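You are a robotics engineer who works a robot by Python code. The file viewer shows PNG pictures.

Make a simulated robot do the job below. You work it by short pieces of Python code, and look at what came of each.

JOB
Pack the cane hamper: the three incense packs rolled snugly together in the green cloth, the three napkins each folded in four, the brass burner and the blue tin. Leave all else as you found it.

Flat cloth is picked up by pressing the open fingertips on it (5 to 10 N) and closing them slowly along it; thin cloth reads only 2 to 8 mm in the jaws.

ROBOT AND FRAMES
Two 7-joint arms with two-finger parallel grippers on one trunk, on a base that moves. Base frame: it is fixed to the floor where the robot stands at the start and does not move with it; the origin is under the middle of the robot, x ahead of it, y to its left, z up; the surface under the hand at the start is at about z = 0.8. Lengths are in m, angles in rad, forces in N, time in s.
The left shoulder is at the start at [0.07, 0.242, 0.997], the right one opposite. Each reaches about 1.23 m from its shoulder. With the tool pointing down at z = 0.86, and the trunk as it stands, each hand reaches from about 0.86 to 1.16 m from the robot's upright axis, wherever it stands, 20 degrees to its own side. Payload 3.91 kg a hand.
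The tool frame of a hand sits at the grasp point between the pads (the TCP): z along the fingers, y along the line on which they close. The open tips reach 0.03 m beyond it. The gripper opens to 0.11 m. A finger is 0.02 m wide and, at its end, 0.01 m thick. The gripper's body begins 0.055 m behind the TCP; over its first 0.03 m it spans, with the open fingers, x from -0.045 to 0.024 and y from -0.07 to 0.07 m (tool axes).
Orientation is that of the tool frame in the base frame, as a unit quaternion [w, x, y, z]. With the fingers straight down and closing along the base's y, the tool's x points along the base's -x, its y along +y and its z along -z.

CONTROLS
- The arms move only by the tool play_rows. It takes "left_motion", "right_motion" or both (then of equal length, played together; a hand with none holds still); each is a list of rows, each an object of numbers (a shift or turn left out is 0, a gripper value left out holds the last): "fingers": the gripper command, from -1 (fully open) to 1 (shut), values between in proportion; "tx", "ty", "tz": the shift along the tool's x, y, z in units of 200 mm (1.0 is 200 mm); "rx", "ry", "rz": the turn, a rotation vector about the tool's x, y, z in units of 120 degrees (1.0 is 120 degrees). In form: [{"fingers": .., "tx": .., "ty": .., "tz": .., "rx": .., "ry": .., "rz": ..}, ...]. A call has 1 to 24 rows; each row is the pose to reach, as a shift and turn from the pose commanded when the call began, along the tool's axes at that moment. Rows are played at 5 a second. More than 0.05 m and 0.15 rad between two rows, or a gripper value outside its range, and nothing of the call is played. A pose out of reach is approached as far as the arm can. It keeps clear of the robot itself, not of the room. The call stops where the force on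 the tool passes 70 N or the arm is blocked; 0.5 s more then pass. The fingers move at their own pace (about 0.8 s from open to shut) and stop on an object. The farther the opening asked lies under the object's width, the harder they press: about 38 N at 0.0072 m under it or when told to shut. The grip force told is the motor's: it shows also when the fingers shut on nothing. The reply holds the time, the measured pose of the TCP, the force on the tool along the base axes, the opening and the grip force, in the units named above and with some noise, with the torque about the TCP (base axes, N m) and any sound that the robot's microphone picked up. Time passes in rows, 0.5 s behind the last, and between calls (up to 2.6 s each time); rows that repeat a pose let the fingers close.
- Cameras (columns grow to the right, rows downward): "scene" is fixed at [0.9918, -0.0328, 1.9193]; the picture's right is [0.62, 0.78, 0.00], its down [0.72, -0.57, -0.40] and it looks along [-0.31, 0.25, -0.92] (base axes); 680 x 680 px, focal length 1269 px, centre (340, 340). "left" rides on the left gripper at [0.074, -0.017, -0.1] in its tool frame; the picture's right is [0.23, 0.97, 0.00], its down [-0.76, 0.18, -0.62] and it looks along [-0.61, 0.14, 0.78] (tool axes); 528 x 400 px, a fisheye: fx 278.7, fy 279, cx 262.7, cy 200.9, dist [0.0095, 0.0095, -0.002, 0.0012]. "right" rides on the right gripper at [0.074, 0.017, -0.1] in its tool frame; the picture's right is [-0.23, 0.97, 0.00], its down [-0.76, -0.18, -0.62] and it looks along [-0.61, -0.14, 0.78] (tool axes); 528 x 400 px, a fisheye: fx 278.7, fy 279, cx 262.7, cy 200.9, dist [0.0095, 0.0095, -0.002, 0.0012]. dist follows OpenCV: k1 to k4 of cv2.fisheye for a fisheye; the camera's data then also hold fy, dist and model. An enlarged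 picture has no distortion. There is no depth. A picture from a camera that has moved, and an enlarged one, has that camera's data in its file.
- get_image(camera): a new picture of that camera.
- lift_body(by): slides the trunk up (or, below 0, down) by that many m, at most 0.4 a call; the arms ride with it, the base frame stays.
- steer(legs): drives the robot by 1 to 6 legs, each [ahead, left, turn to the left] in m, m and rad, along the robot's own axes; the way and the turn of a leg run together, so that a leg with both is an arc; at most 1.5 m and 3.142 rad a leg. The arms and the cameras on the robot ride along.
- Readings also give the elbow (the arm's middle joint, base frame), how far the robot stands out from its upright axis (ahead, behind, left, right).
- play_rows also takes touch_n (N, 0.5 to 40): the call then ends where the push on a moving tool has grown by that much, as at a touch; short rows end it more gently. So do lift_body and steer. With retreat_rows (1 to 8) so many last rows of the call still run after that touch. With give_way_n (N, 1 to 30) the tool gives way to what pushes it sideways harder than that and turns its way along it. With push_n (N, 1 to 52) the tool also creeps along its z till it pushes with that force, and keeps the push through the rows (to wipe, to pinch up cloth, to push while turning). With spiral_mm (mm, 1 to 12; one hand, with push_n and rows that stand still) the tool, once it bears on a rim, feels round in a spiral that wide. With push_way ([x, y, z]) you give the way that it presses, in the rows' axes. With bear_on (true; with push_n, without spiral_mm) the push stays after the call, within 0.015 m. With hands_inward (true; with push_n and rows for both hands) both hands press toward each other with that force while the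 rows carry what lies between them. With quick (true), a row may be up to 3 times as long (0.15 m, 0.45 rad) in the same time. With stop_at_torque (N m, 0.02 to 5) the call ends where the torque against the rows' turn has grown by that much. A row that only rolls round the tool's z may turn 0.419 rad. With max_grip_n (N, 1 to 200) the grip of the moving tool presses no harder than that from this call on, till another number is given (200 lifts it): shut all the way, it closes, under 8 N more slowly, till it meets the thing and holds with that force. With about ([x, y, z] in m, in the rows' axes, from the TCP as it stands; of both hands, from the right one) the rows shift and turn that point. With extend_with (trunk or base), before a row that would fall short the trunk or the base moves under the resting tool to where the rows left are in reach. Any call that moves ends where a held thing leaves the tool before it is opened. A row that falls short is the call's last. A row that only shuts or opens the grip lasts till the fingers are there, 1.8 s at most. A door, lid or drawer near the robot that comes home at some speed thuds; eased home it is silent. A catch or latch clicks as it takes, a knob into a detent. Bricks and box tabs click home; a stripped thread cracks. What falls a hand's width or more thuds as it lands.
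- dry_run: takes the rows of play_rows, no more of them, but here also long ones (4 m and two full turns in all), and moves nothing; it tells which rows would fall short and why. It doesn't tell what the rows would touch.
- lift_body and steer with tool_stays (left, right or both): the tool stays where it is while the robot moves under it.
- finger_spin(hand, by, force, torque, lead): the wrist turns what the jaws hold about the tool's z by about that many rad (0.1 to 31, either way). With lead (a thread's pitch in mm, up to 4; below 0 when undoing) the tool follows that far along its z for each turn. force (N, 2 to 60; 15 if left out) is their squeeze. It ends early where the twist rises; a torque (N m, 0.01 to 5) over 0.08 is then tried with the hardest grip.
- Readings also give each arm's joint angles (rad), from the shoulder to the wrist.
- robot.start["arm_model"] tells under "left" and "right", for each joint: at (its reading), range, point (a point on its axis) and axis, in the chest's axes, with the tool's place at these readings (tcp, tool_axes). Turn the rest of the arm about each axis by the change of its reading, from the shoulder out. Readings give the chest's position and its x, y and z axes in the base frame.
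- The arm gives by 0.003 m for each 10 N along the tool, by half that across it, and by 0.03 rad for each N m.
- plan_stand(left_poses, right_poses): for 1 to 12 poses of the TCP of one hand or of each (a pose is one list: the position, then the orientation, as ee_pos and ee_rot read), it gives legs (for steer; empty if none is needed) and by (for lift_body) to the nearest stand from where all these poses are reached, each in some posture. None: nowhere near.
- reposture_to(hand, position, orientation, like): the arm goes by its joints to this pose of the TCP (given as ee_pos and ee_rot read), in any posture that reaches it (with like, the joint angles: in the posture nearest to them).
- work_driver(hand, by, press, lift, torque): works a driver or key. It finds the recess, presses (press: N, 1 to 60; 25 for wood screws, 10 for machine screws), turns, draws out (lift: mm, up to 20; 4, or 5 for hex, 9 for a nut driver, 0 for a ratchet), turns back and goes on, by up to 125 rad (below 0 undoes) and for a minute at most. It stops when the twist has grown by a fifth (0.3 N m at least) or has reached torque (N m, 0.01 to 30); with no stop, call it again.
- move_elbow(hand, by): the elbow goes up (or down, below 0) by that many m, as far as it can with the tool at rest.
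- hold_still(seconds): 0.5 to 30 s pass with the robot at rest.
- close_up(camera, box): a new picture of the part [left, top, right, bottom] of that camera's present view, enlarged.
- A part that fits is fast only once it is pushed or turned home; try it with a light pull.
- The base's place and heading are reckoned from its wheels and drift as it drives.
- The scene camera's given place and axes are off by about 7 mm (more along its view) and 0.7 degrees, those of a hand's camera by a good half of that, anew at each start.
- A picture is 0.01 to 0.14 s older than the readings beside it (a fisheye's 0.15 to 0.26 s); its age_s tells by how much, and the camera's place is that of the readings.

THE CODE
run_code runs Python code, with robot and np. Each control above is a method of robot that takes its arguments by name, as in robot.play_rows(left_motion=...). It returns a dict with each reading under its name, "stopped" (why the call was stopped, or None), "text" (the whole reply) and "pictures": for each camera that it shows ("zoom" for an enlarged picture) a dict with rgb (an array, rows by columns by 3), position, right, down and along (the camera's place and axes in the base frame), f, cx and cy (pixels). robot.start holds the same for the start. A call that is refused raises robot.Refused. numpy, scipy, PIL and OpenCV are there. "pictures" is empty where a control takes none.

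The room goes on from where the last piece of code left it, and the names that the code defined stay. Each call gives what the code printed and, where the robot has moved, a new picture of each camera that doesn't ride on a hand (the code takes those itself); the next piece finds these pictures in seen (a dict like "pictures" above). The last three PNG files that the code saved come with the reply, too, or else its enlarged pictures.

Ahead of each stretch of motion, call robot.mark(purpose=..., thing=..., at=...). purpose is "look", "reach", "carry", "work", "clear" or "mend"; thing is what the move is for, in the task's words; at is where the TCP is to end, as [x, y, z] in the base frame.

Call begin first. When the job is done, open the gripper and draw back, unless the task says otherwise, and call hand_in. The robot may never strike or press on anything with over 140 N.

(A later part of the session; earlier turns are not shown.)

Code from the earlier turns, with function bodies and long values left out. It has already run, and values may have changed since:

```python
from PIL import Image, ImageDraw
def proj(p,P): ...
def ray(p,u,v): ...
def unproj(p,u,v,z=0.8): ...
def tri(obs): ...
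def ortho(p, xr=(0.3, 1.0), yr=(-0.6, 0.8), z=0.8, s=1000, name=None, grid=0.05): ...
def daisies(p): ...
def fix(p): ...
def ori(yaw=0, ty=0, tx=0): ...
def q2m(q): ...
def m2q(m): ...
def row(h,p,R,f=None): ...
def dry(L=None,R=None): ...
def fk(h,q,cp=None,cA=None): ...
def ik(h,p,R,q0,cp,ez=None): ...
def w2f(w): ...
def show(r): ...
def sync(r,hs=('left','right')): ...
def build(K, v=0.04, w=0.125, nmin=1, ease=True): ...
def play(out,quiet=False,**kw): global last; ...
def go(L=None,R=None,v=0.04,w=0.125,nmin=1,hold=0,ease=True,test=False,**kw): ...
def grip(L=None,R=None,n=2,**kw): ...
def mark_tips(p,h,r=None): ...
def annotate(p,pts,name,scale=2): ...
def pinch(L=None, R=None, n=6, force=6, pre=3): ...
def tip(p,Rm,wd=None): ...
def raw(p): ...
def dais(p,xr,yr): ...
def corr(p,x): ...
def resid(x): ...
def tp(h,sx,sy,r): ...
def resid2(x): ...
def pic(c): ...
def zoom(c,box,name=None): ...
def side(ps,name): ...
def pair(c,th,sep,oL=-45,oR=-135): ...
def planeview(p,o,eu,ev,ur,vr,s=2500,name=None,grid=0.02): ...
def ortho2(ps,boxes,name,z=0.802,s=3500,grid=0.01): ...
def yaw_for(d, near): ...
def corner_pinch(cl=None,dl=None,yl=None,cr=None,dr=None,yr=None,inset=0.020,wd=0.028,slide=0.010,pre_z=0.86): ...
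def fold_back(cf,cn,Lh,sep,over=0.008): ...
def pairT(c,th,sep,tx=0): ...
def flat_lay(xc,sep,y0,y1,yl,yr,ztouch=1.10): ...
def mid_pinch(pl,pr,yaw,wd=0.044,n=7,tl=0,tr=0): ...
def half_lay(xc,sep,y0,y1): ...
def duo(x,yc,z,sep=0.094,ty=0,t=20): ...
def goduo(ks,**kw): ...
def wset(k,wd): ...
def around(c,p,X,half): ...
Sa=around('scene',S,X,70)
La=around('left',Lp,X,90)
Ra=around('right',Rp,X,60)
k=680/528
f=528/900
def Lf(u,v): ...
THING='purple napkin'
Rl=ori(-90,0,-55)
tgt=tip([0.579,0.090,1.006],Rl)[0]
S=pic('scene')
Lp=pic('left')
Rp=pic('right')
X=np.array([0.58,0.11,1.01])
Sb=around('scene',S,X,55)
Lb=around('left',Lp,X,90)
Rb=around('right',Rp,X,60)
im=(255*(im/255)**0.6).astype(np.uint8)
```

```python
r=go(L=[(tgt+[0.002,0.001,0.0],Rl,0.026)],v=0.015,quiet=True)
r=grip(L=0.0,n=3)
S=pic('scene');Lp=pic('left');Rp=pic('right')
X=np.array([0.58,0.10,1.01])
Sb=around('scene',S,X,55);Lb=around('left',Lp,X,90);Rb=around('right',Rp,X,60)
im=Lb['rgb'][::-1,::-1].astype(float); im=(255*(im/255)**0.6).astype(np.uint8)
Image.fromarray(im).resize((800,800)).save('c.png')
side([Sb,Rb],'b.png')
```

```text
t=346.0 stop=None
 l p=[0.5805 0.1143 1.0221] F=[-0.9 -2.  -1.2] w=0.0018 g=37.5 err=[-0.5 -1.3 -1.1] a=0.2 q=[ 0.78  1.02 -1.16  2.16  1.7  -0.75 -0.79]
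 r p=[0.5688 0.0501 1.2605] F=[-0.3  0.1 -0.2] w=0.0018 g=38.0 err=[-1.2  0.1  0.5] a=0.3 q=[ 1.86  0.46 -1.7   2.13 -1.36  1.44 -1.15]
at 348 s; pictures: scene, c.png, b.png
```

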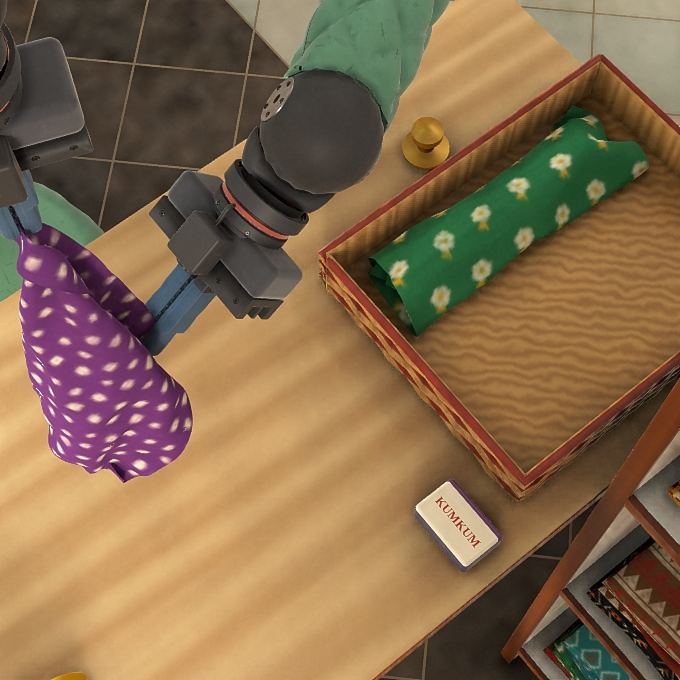

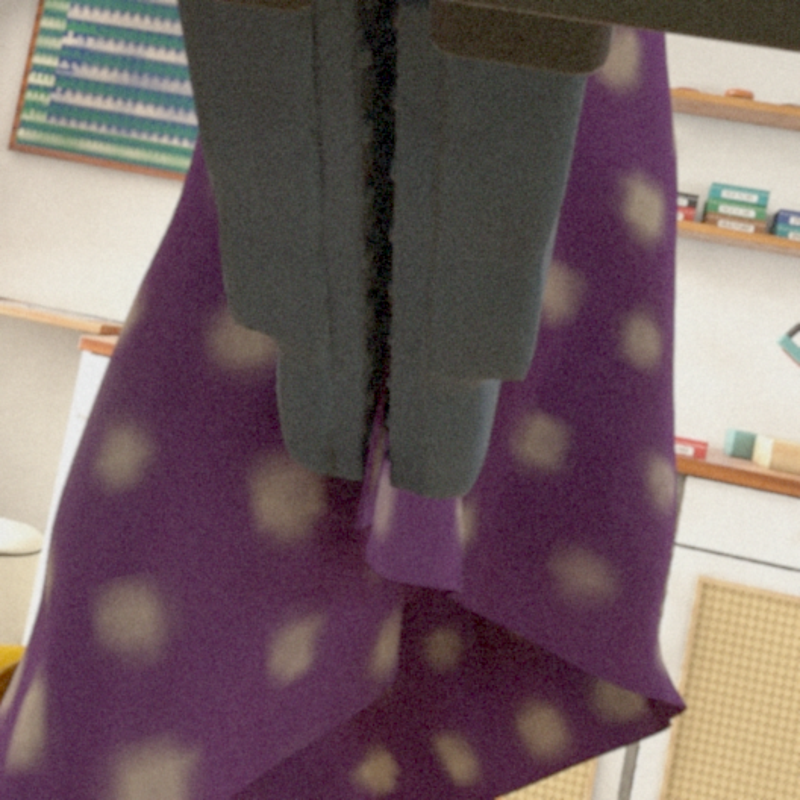

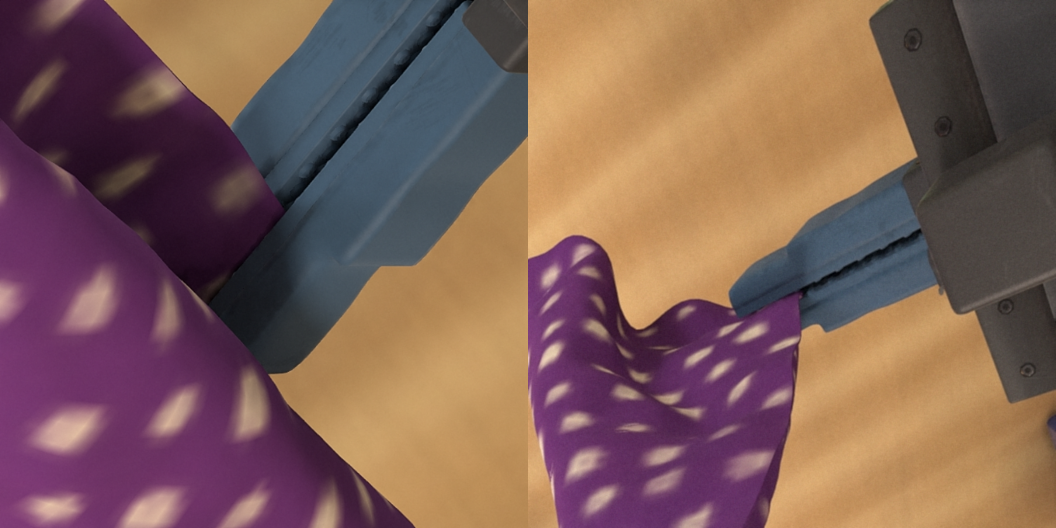

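```python
KL=[([0.655,0.225,1.135],ori(-125,0,-28)),([0.703,0.25,1.15],ori(-160))]
KR=[([0.525,0.125,1.245],ori(-20)),([0.477,0.25,1.15],ori(-20))]
robot.mark(purpose='work',thing=THING,at=KL[-1][0])
go(KL,KR,test=True)
```

```text
14 rows: every row is in reach
at 349 s; pictures: scene
```

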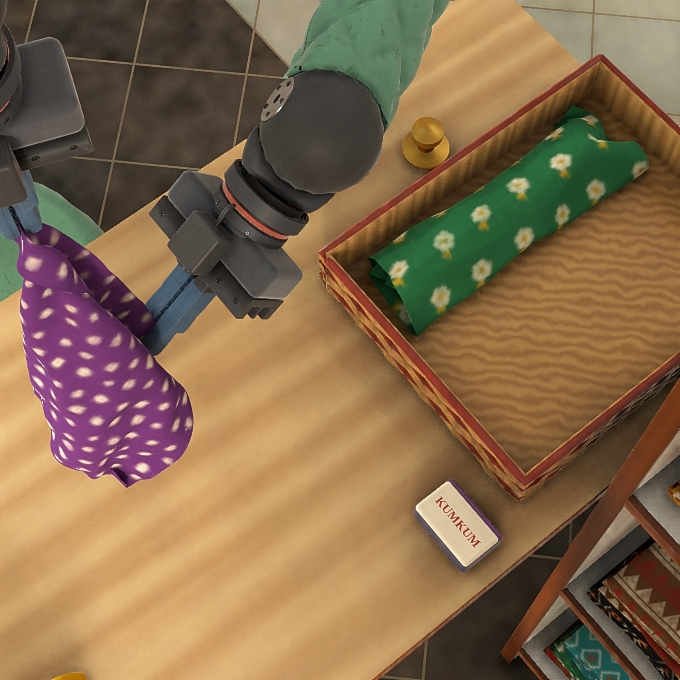

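```python
r=go(KL,KR,v=0.028)
S=pic('scene');Lp=pic('left');Rp=pic('right')
side([Lp,Rp],'b.png')
```

```text
t=352.1 stop=None
 l p=[0.702  0.2486 1.1494] F=[-2.9  0.3 -0.8] w=0.0018 g=37.2 err=[-1.  -1.4 -0.6] a=0.1 q=[ 1.27  0.93 -1.26  2.02  1.43 -1.71 -1.75]
 r p=[0.4774 0.2501 1.1499] F=[ 2.7 -0.1  0.6] w=0.0018 g=38.3 err=[ 0.4  0.1 -0.1] a=0.3 q=[ 1.74  0.03 -1.77  2.   -1.5   1.33 -0.85]
at 353 s; pictures: scene, b.png
```

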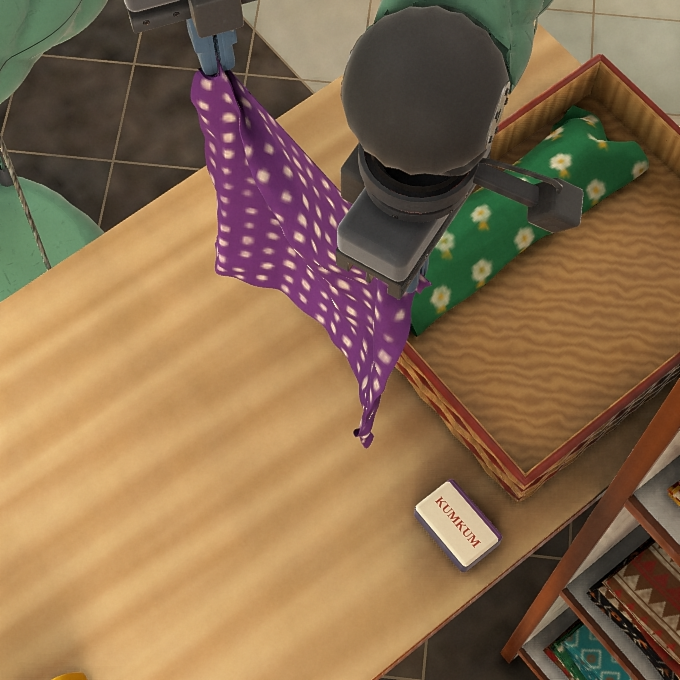

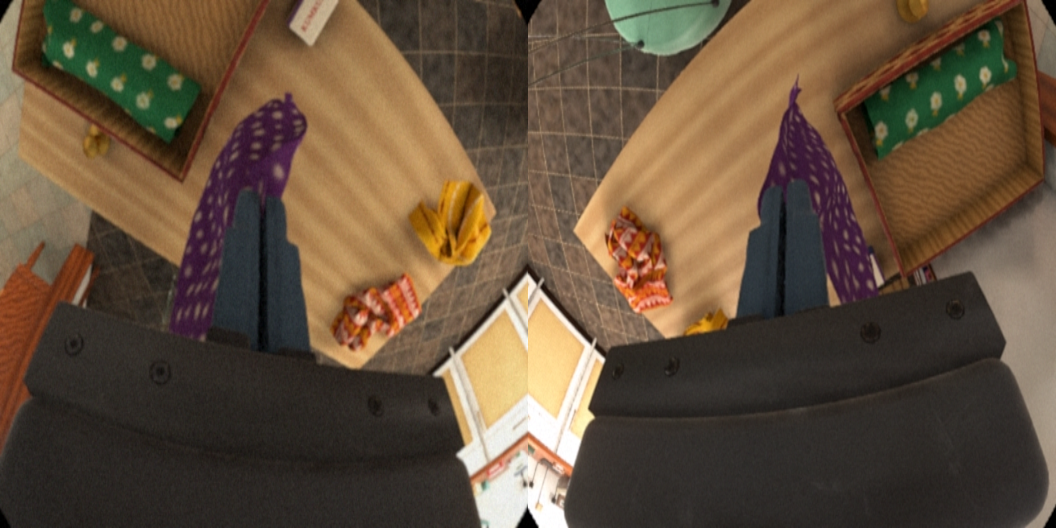

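```python
robot.mark(purpose='work',thing=THING,at=[0.70,-0.045,0.842])
r=flat_lay(0.59,0.222,0.25,-0.045,-160,-20)
S=pic('scene');Lp=pic('left');Rp=pic('right')
side([Lp,Rp],'b.png')
```

```text
t=358.2 stop=None
 l p=[ 0.7009 -0.0476  0.8417] F=[-1.6  0.5  1.8] w=0.0018 g=38.2 err=[-0.1 -2.6 -0.3] a=0.3 q=[ 1.02  0.39 -1.5   1.64  1.04 -1.47 -1.53]
 r p=[ 0.4786 -0.0471  0.8427] F=[1.3 0.2 0.7] w=0.0018 g=38.3 err=[-0.4 -2.1  0.7] a=0.4 q=[ 1.44  0.49 -2.21  2.16 -2.13  1.08 -0.94]
at 358 s; pictures: scene, b.png
```

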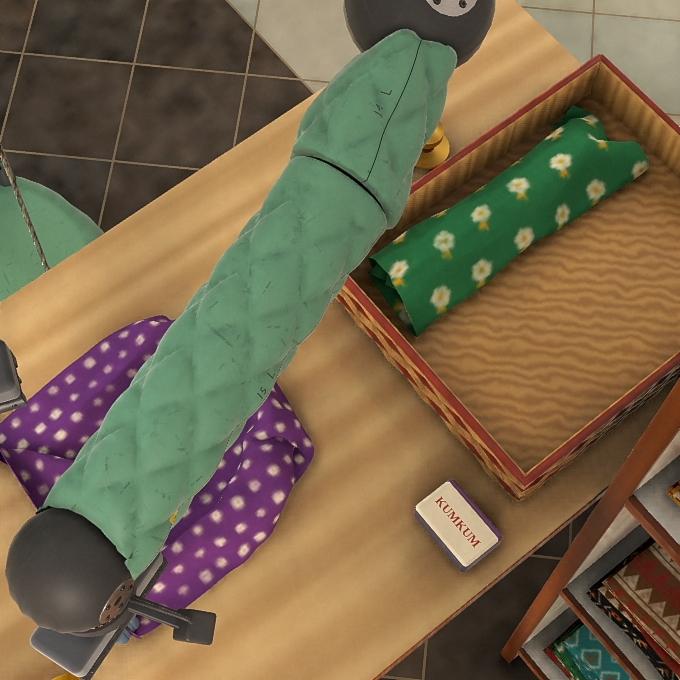

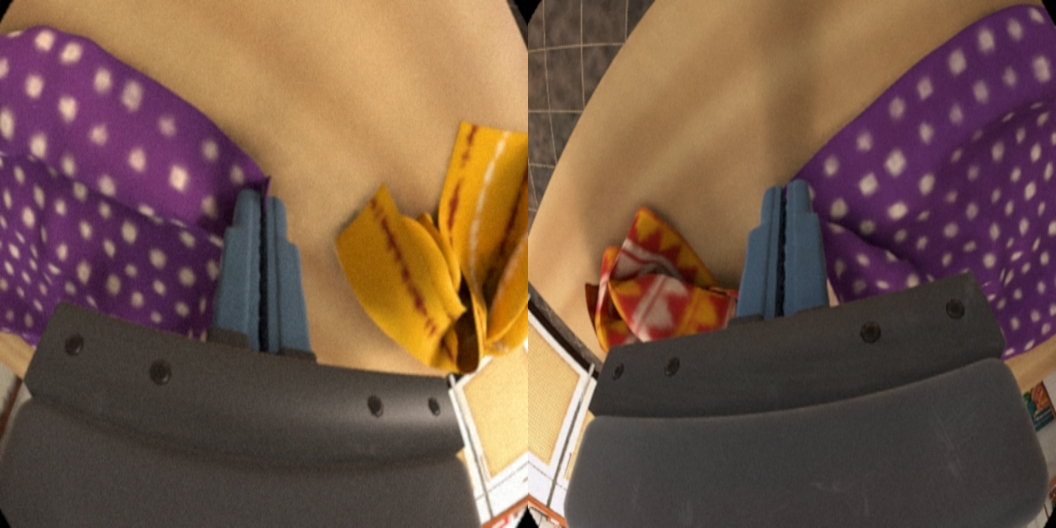

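```python
Z=zoom('scene',[0,300,360,660],'a.png')
ortho(Z,(0.40,0.80),(-0.08,0.30),0.803,2000,'c.png',0.05)
```

```text
at 358 s; pictures: a.png, c.png
```

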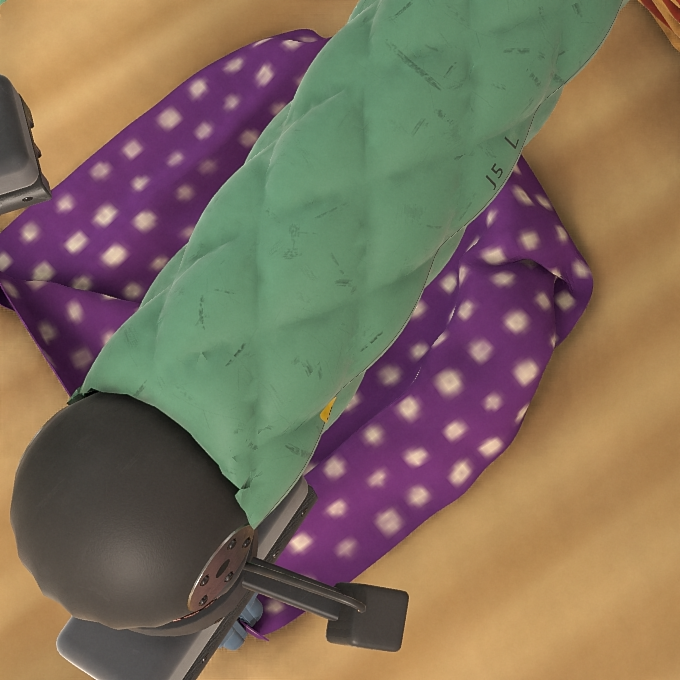

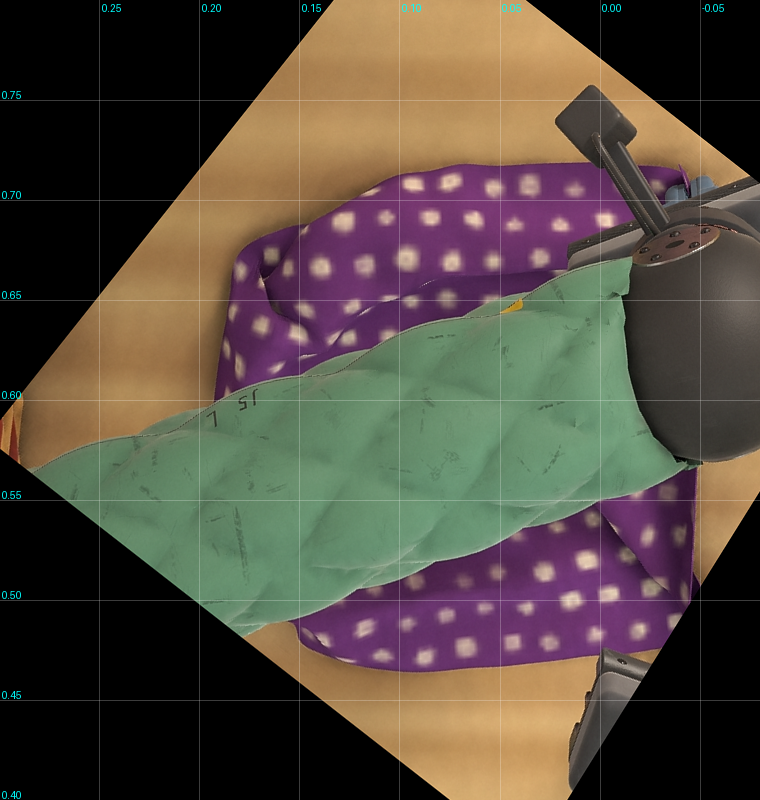

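```python
robot.mark(purpose='mend',thing=THING,at=[0.70,-0.02,1.14])
KL=[([0.7025,0.0,0.98],ori(-170)),([0.7025,-0.025,1.135],ori(-185))]
KR=[([0.4785,0.0,0.98],ori(-10)),([0.4785,-0.025,1.135],ori(5))]
r=go(KL,KR,v=0.03,hold=1)
S=pic('scene');Lp=pic('left');Rp=pic('right')
side([Lp,Rp],'b.png')
```

```text
t=361.3 stop=None
 l p=[ 0.7023 -0.0275  1.1334] F=[-1.8 -0.1 -0.3] w=0.0018 g=38.0 err=[-0.2 -2.5 -1.6] a=0.2 q=[ 1.32  0.46 -1.35  1.88  1.37 -1.73 -1.86]
 r p=[ 0.4785 -0.026   1.1353] F=[ 1.2  0.2 -0.1] w=0.0018 g=38.1 err=[ 0.  -1.   0.3] a=0.3 q=[ 1.86  0.54 -1.96  2.39 -1.59  1.24 -1.42]
at 363 s; pictures: scene, b.png
```

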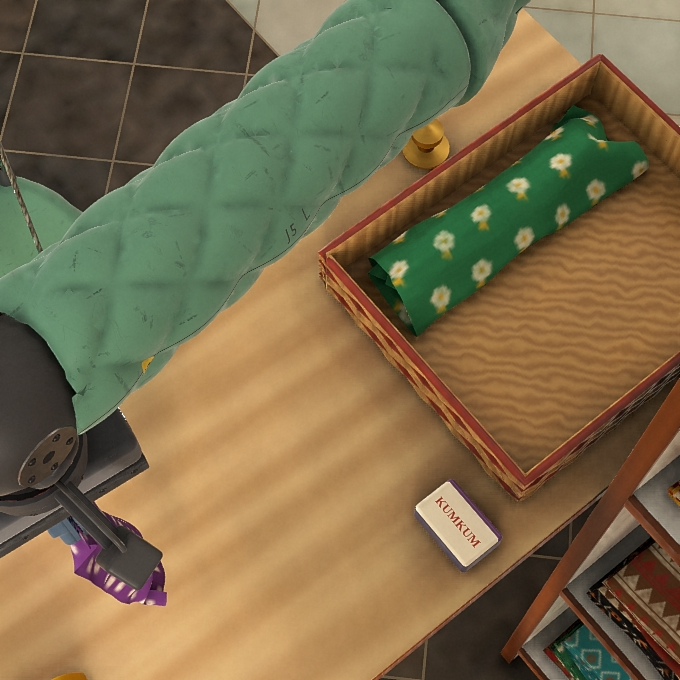

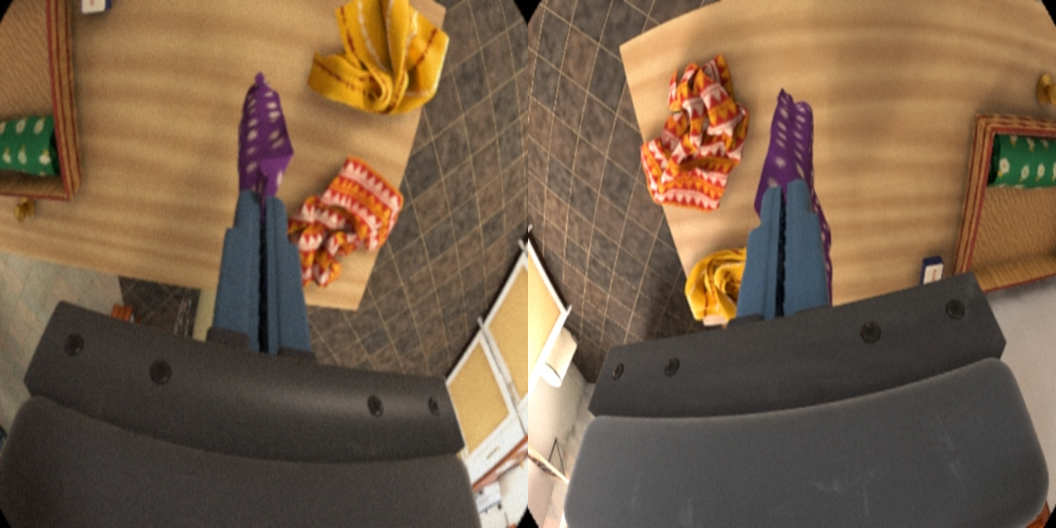

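```python
Lz=zoom('left',[200,40,320,160]);Rz=zoom('right',[200,50,320,170]);Sz=zoom('scene',[50,490,200,640])
side([Lz,Rz],'b.png');Image.fromarray(Sz['rgb']).save('a.png')
```

```text
at 365 s; pictures: b.png, a.png
```

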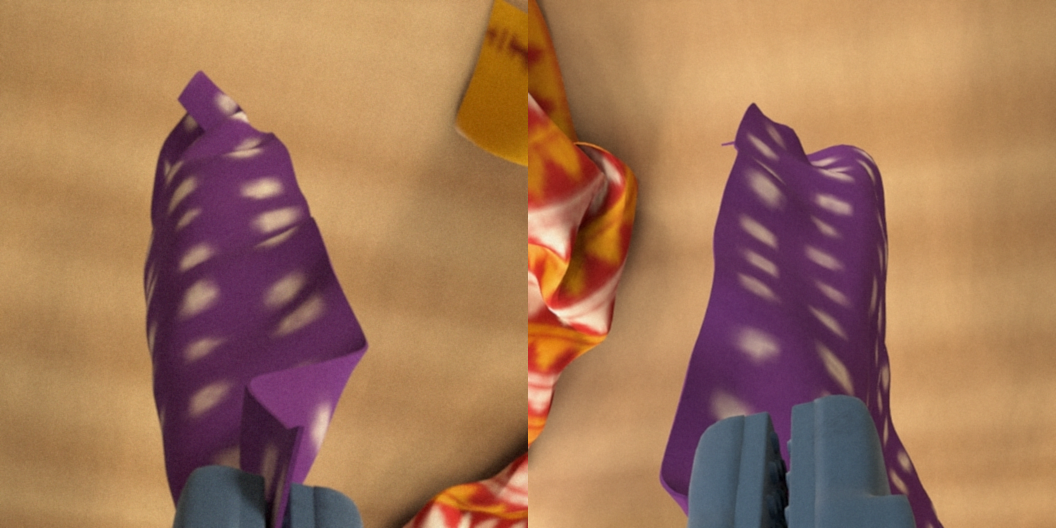

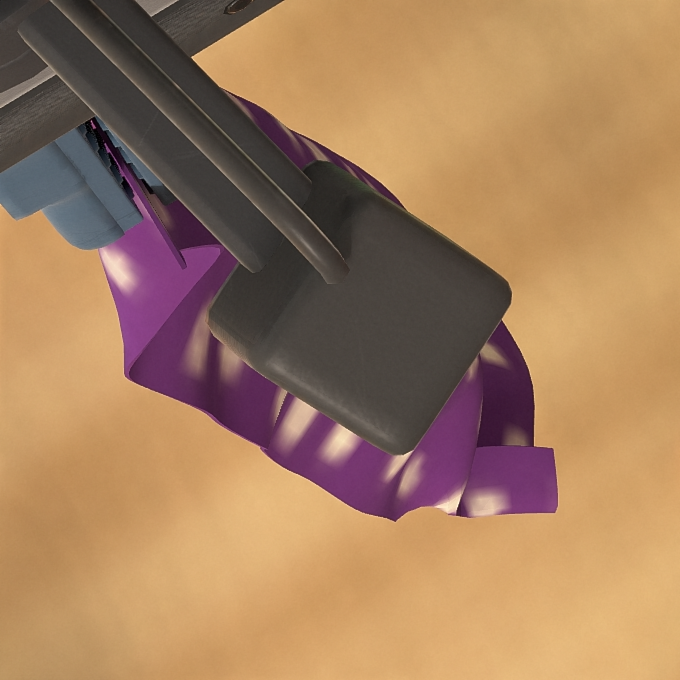

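```python
pts=[(-0.035,1.118),(0.005,1.085),(0.125,0.965),(0.232,0.865),(0.255,0.843)]
KL=[([0.702,y,z],ori(-185)) for y,z in pts];KR=[([0.479,y,z],ori(5)) for y,z in pts]
robot.mark(purpose='work',thing=THING,at=KL[-1][0])
r=go(KL,KR,v=[0.015,0.018,0.025,0.025,0.015])
S=pic('scene');Lp=pic('left');Rp=pic('right')
side([Lp,Rp],'b.png')
Z=zoom('scene',[0,200,420,620])
ortho(Z,(0.40,0.80),(-0.08,0.30),0.803,2000,'c.png',0.05)
```

```text
t=368.9 stop=None
 l p=[0.7011 0.2543 0.8426] F=[-0.3 -0.1 -0.2] w=0.0018 g=38.1 err=[-0.9 -0.7 -0.4] a=0.1 q=[ 1.02  0.86 -1.5   1.8   1.13 -1.32 -2.25]
 r p=[0.4796 0.2545 0.8431] F=[0.5 0.  0.6] w=0.0018 g=38.4 err=[ 0.6 -0.5  0.1] a=0.3 q=[ 1.4  -0.06 -2.09  1.76 -1.87  1.12 -1.28]
at 369 s; pictures: scene, b.png, c.png
```

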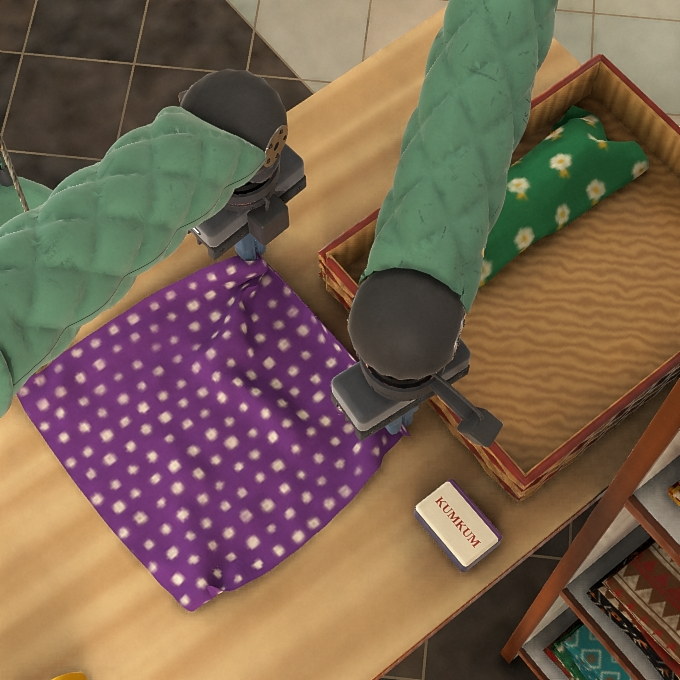

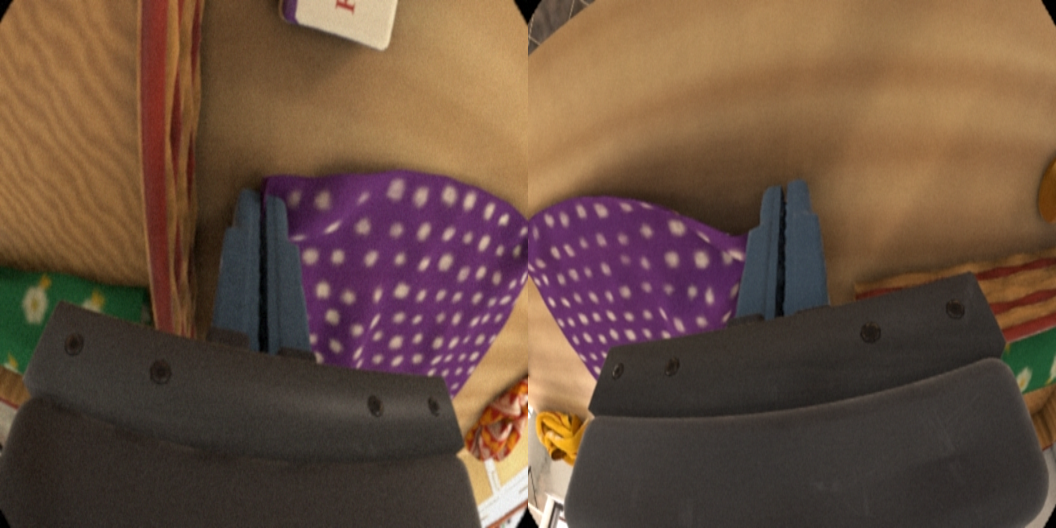

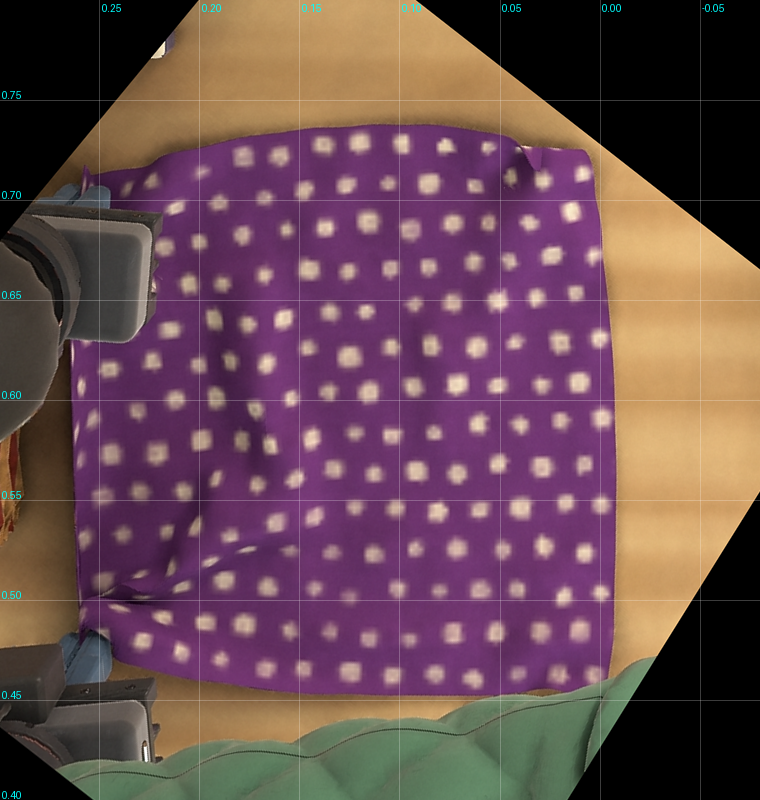

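```python
robot.mark(purpose='clear',thing=THING,at=[0.71,0.245,0.885])
grip(0.02,0.02,n=2,quiet=True)
robot.mark(purpose='reach',thing=THING,at=[0.72,0.138,0.8345])
r=go([([0.712,0.250,0.885],ori(-183),0.03),([0.720,0.140,0.875],ori(-180),0.044)],[([0.470,0.250,0.885],ori(3),0.03),([0.469,0.138,0.875],ori(0),0.044)],v=0.03)
S=pic('scene');Lp=pic('left');Rp=pic('right')
side([Lp,Rp],'b.png')
ortho2([S,Lp,Rp],[((0.40,0.80),(-0.05,0.32))]*3,'c.png',0.803,1300,0.05)
```

```text
t=372.1 stop=None
 l p=[0.719  0.14   0.8742] F=[0.2 0.2 0.1] w=0.0428 g=0.0 err=[-1.   0.  -0.8] a=0.3 q=[ 1.06  0.69 -1.48  1.78  1.13 -1.41 -2.04]
 r p=[0.4686 0.1385 0.8753] F=[-0.4  0.3  0.2] w=0.0428 g=0.0 err=[-0.4  0.5  0.3] a=0.3 q=[ 1.46  0.14 -2.12  2.01 -1.95  1.12 -1.14]
at 372 s; pictures: scene, b.png, c.png
```

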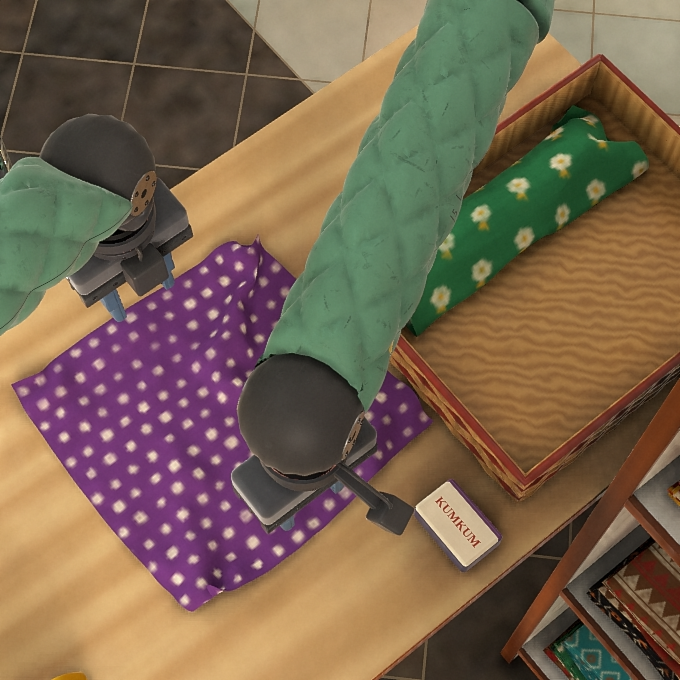

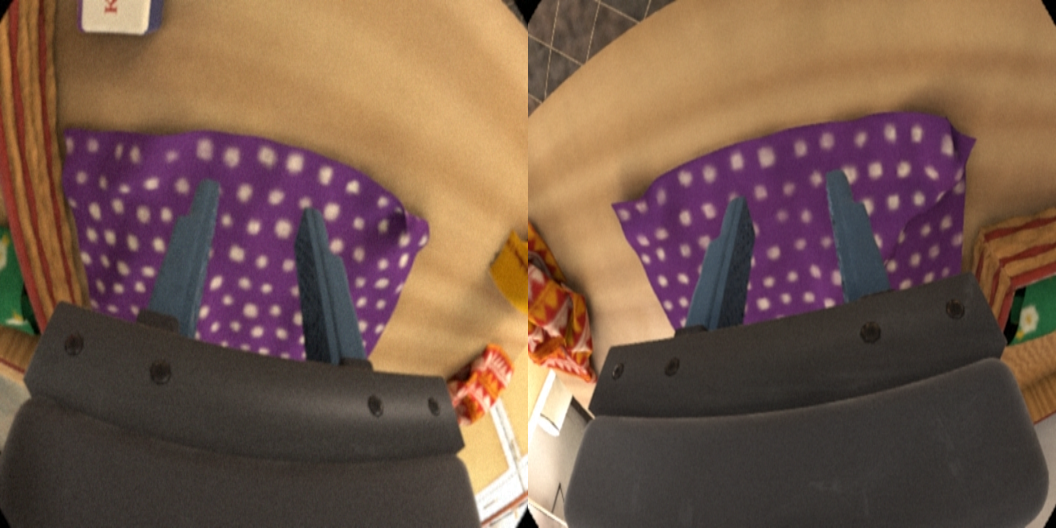

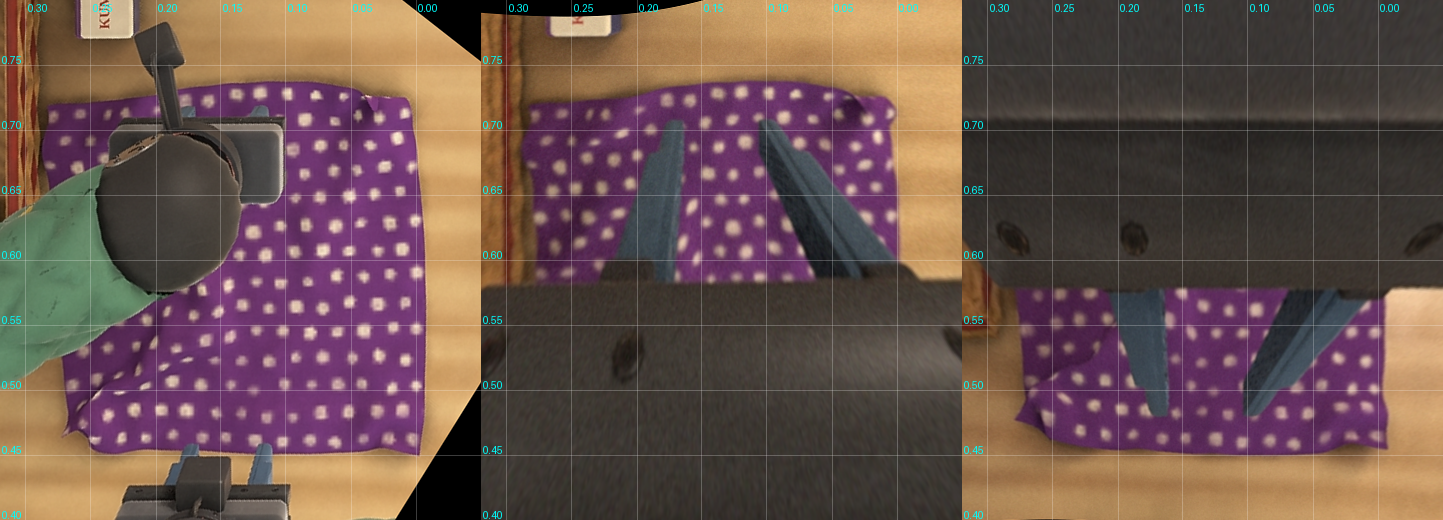

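```python
go([([0.7195,0.141,0.8345],ori(-180),0.044)],[([0.468,0.139,0.8345],ori(0),0.044)],v=0.014,quiet=True)
robot.mark(purpose='work',thing=THING,at=[0.7195,0.141,0.832])
r=pinch([0,0,0],[0,0,0],n=7)
Lp=pic('left');Rp=pic('right')
side([Lp,Rp],'b.png')
```

```text
t=377.3 stop=None
 l p=[0.7197 0.1409 0.8318] F=[-0.1  1.4  6.3] w=0.002 g=37.2 err=[ 0.2 -0.1 -2.7] a=0.4 q=[ 1.02  0.67 -1.5   1.72  1.09 -1.36 -2.06]
 r p=[0.4681 0.1393 0.8312] F=[0.6 1.  6.7] w=0.002 g=38.2 err=[ 0.1  0.3 -3.3] a=0.3 q=[ 1.41  0.12 -2.15  1.95 -1.99  1.09 -1.16]
at 377 s; pictures: scene, b.png
```

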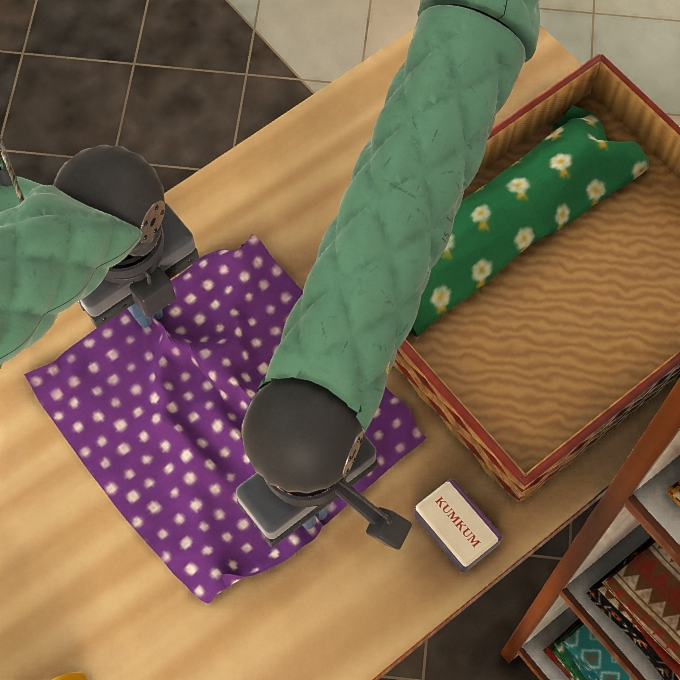

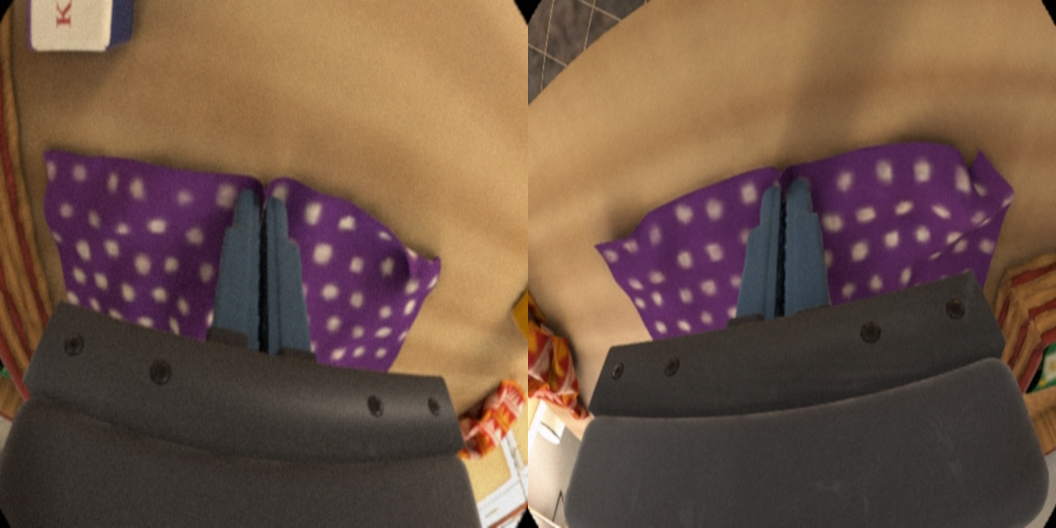

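```python
def pairO(c,sep,tx=0,th=0):
    u=np.array([np.cos(np.radians(th)),np.sin(np.radians(th)),0]);c=np.array(c,float)
    return tip(c+u*sep/2,ori(th-180,0,tx)),tip(c-u*sep/2,ori(th,0,tx))
robot.mark(purpose='work',thing=THING,at=[0.722,0.19,1.0])
r=goduo([pairO([0.594,0.14,0.83],0.254),pairO([0.594,0.145,0.92],0.257),pairO([0.594,0.19,0.972],0.258)],v=[0.012,0.025,0.022])
Lp=pic('left');Rp=pic('right')
side([Lp,Rp],'b.png')
```

```text
t=380.0 stop=None
 l p=[0.7236 0.1896 0.9996] F=[ 0.5  0.  -0.2] w=0.002 g=36.9 err=[ 0.6 -0.4 -2.4] a=0.4 q=[ 1.16  0.8  -1.39  1.89  1.25 -1.55 -2.07]
 r p=[0.4649 0.1893 0.9999] F=[-0.4 -0.2  0. ] w=0.002 g=38.6 err=[-0.1 -0.7 -2.1] a=0.2 q=[ 1.59  0.09 -1.96  2.05 -1.75  1.22 -1.15]
at 381 s; pictures: scene, b.png
```

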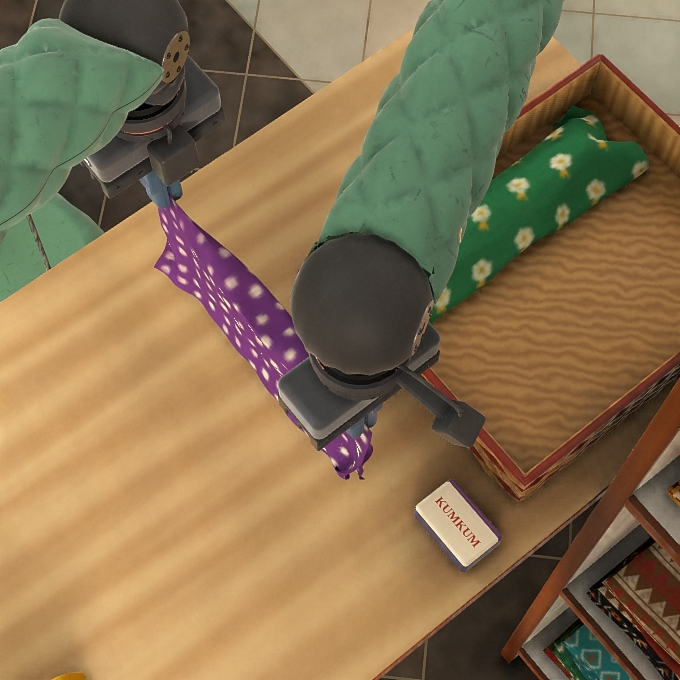

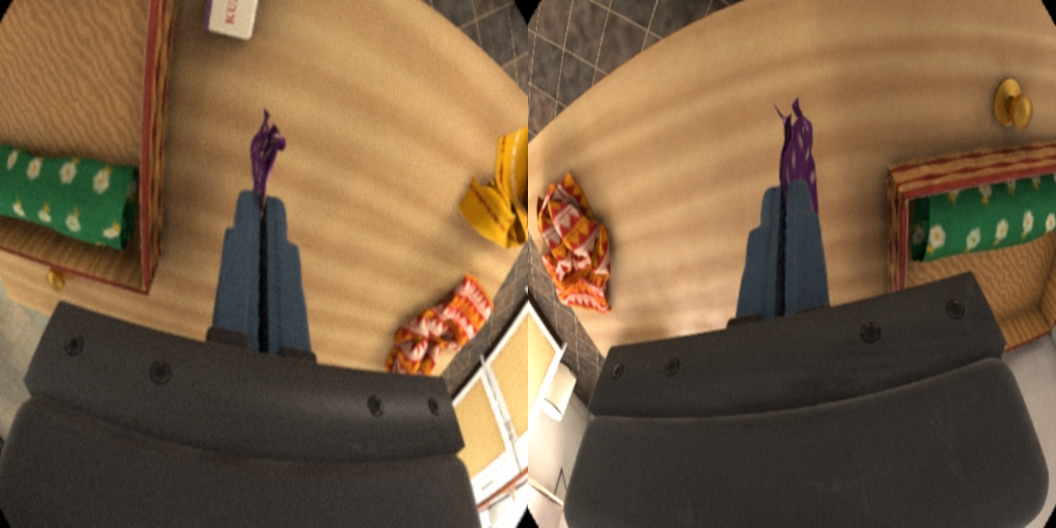

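```python
def half_lay2(xc,sep,y0,y1):
    s=np.sign(y0-y1)
    ks=[pairO([xc,y0,0.945],sep),pairO([xc,(y0+y1)/2,0.878],sep,8*s),pairO([xc,y1+0.01*s,0.825],sep,15*s),pairO([xc,y1,0.812],sep,15*s)]
    robot.mark(purpose='work',thing=THING,at=list(ks[-1][0][0]))
    r=goduo(ks,v=[0.015,0.022,0.022,0.01],quiet=True)
    robot.mark(purpose='clear',thing=THING,at=list(ks[-1][0][0]+[0,-0.01*s,0.05]))
    return grip(0.016,0.016,n=2,quiet=True)
r=half_lay2(0.594,0.258,0.18,0.02)
r=goduo([wset(pairO([0.594,0.012,0.86],0.258,10),0.03)],v=0.02)
S=pic('scene');Lp=pic('left');Rp=pic('right')
side([Lp,Rp],'b.png')
ortho2([S,Lp,Rp],[((0.40,0.80),(-0.05,0.25))]*3,'c.png',0.803,1500,0.05)
```

```text
t=387.6 stop=None
 l p=[0.7228 0.0067 0.8877] F=[0.6 0.7 0.1] w=0.031 g=0.0 err=[-0.2 -0.1 -1.8] a=0.4 q=[ 1.11  0.43 -1.53  1.66  1.08 -1.63 -1.89]
 r p=[0.4654 0.0063 0.8876] F=[-0.1  0.1  0. ] w=0.031 g=0.1 err=[ 0.4 -0.5 -1.9] a=0.4 q=[ 1.48  0.46 -2.18  2.22 -2.15  0.96 -1.2 ]
at 388 s; pictures: scene, b.png, c.png
```

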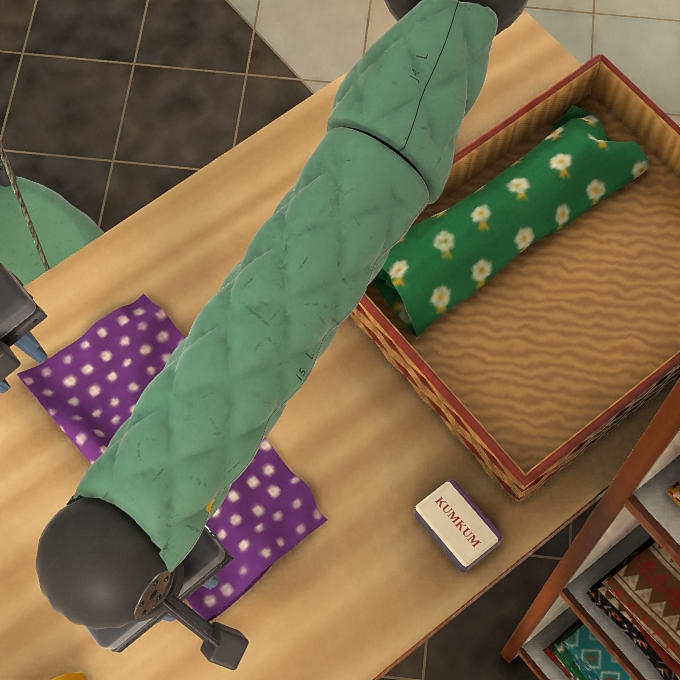

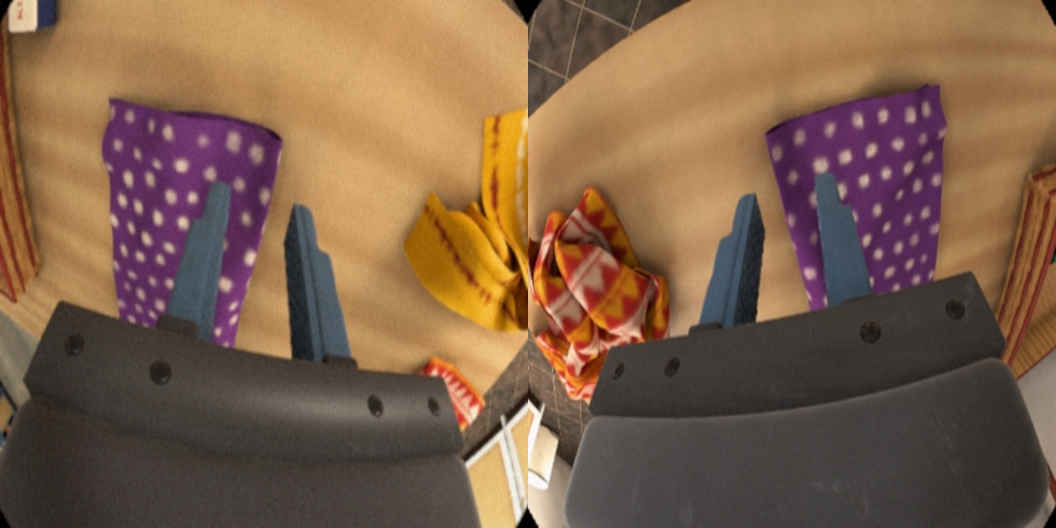

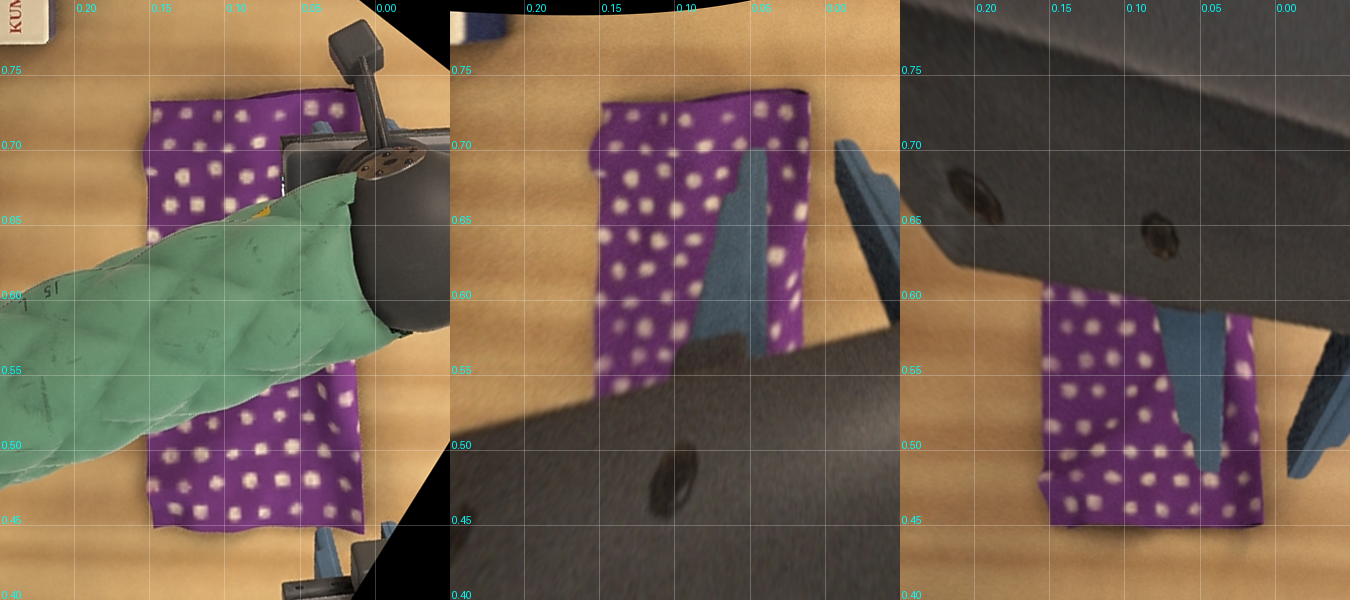

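```python
def duo2(x,yl,yr,z,tl=0,tr=25,yawr=-90,ty=0,yawl=-90):
    return tip([x,yl,z],ori(yawl,ty,-tl)),tip([x,yr,z],ori(yawr,ty,tr))
for yawr,tr in [(90,0),(90,8),(80,5),(85,10),(-90,20),(-90,25),(-90,30)]:
    mid=(tip([0.66,0.12,0.88],ori(-135)),tip([0.53,0.0,0.88],ori(yawr/2,0,tr*0.8)))
    ks=[mid,wset(duo2(0.592,0.137,0.031,0.84,0,tr,yawr),0.08),duo2(0.592,0.137,0.031,0.802,0,tr,yawr)]
    print(yawr,tr,end=' ');goduo(ks,test=True)
```

```text
90 0 15 rows: every row is in reach
90 8 15 rows: every row is in reach
80 5 15 rows: every row is in reach
85 10 15 rows: every row is in reach
-90 20 15 rows: every row is in reach
-90 25 15 rows: every row is in reach
-90 30 15 rows: every row is in reach
at 388 s; pictures: scene
```

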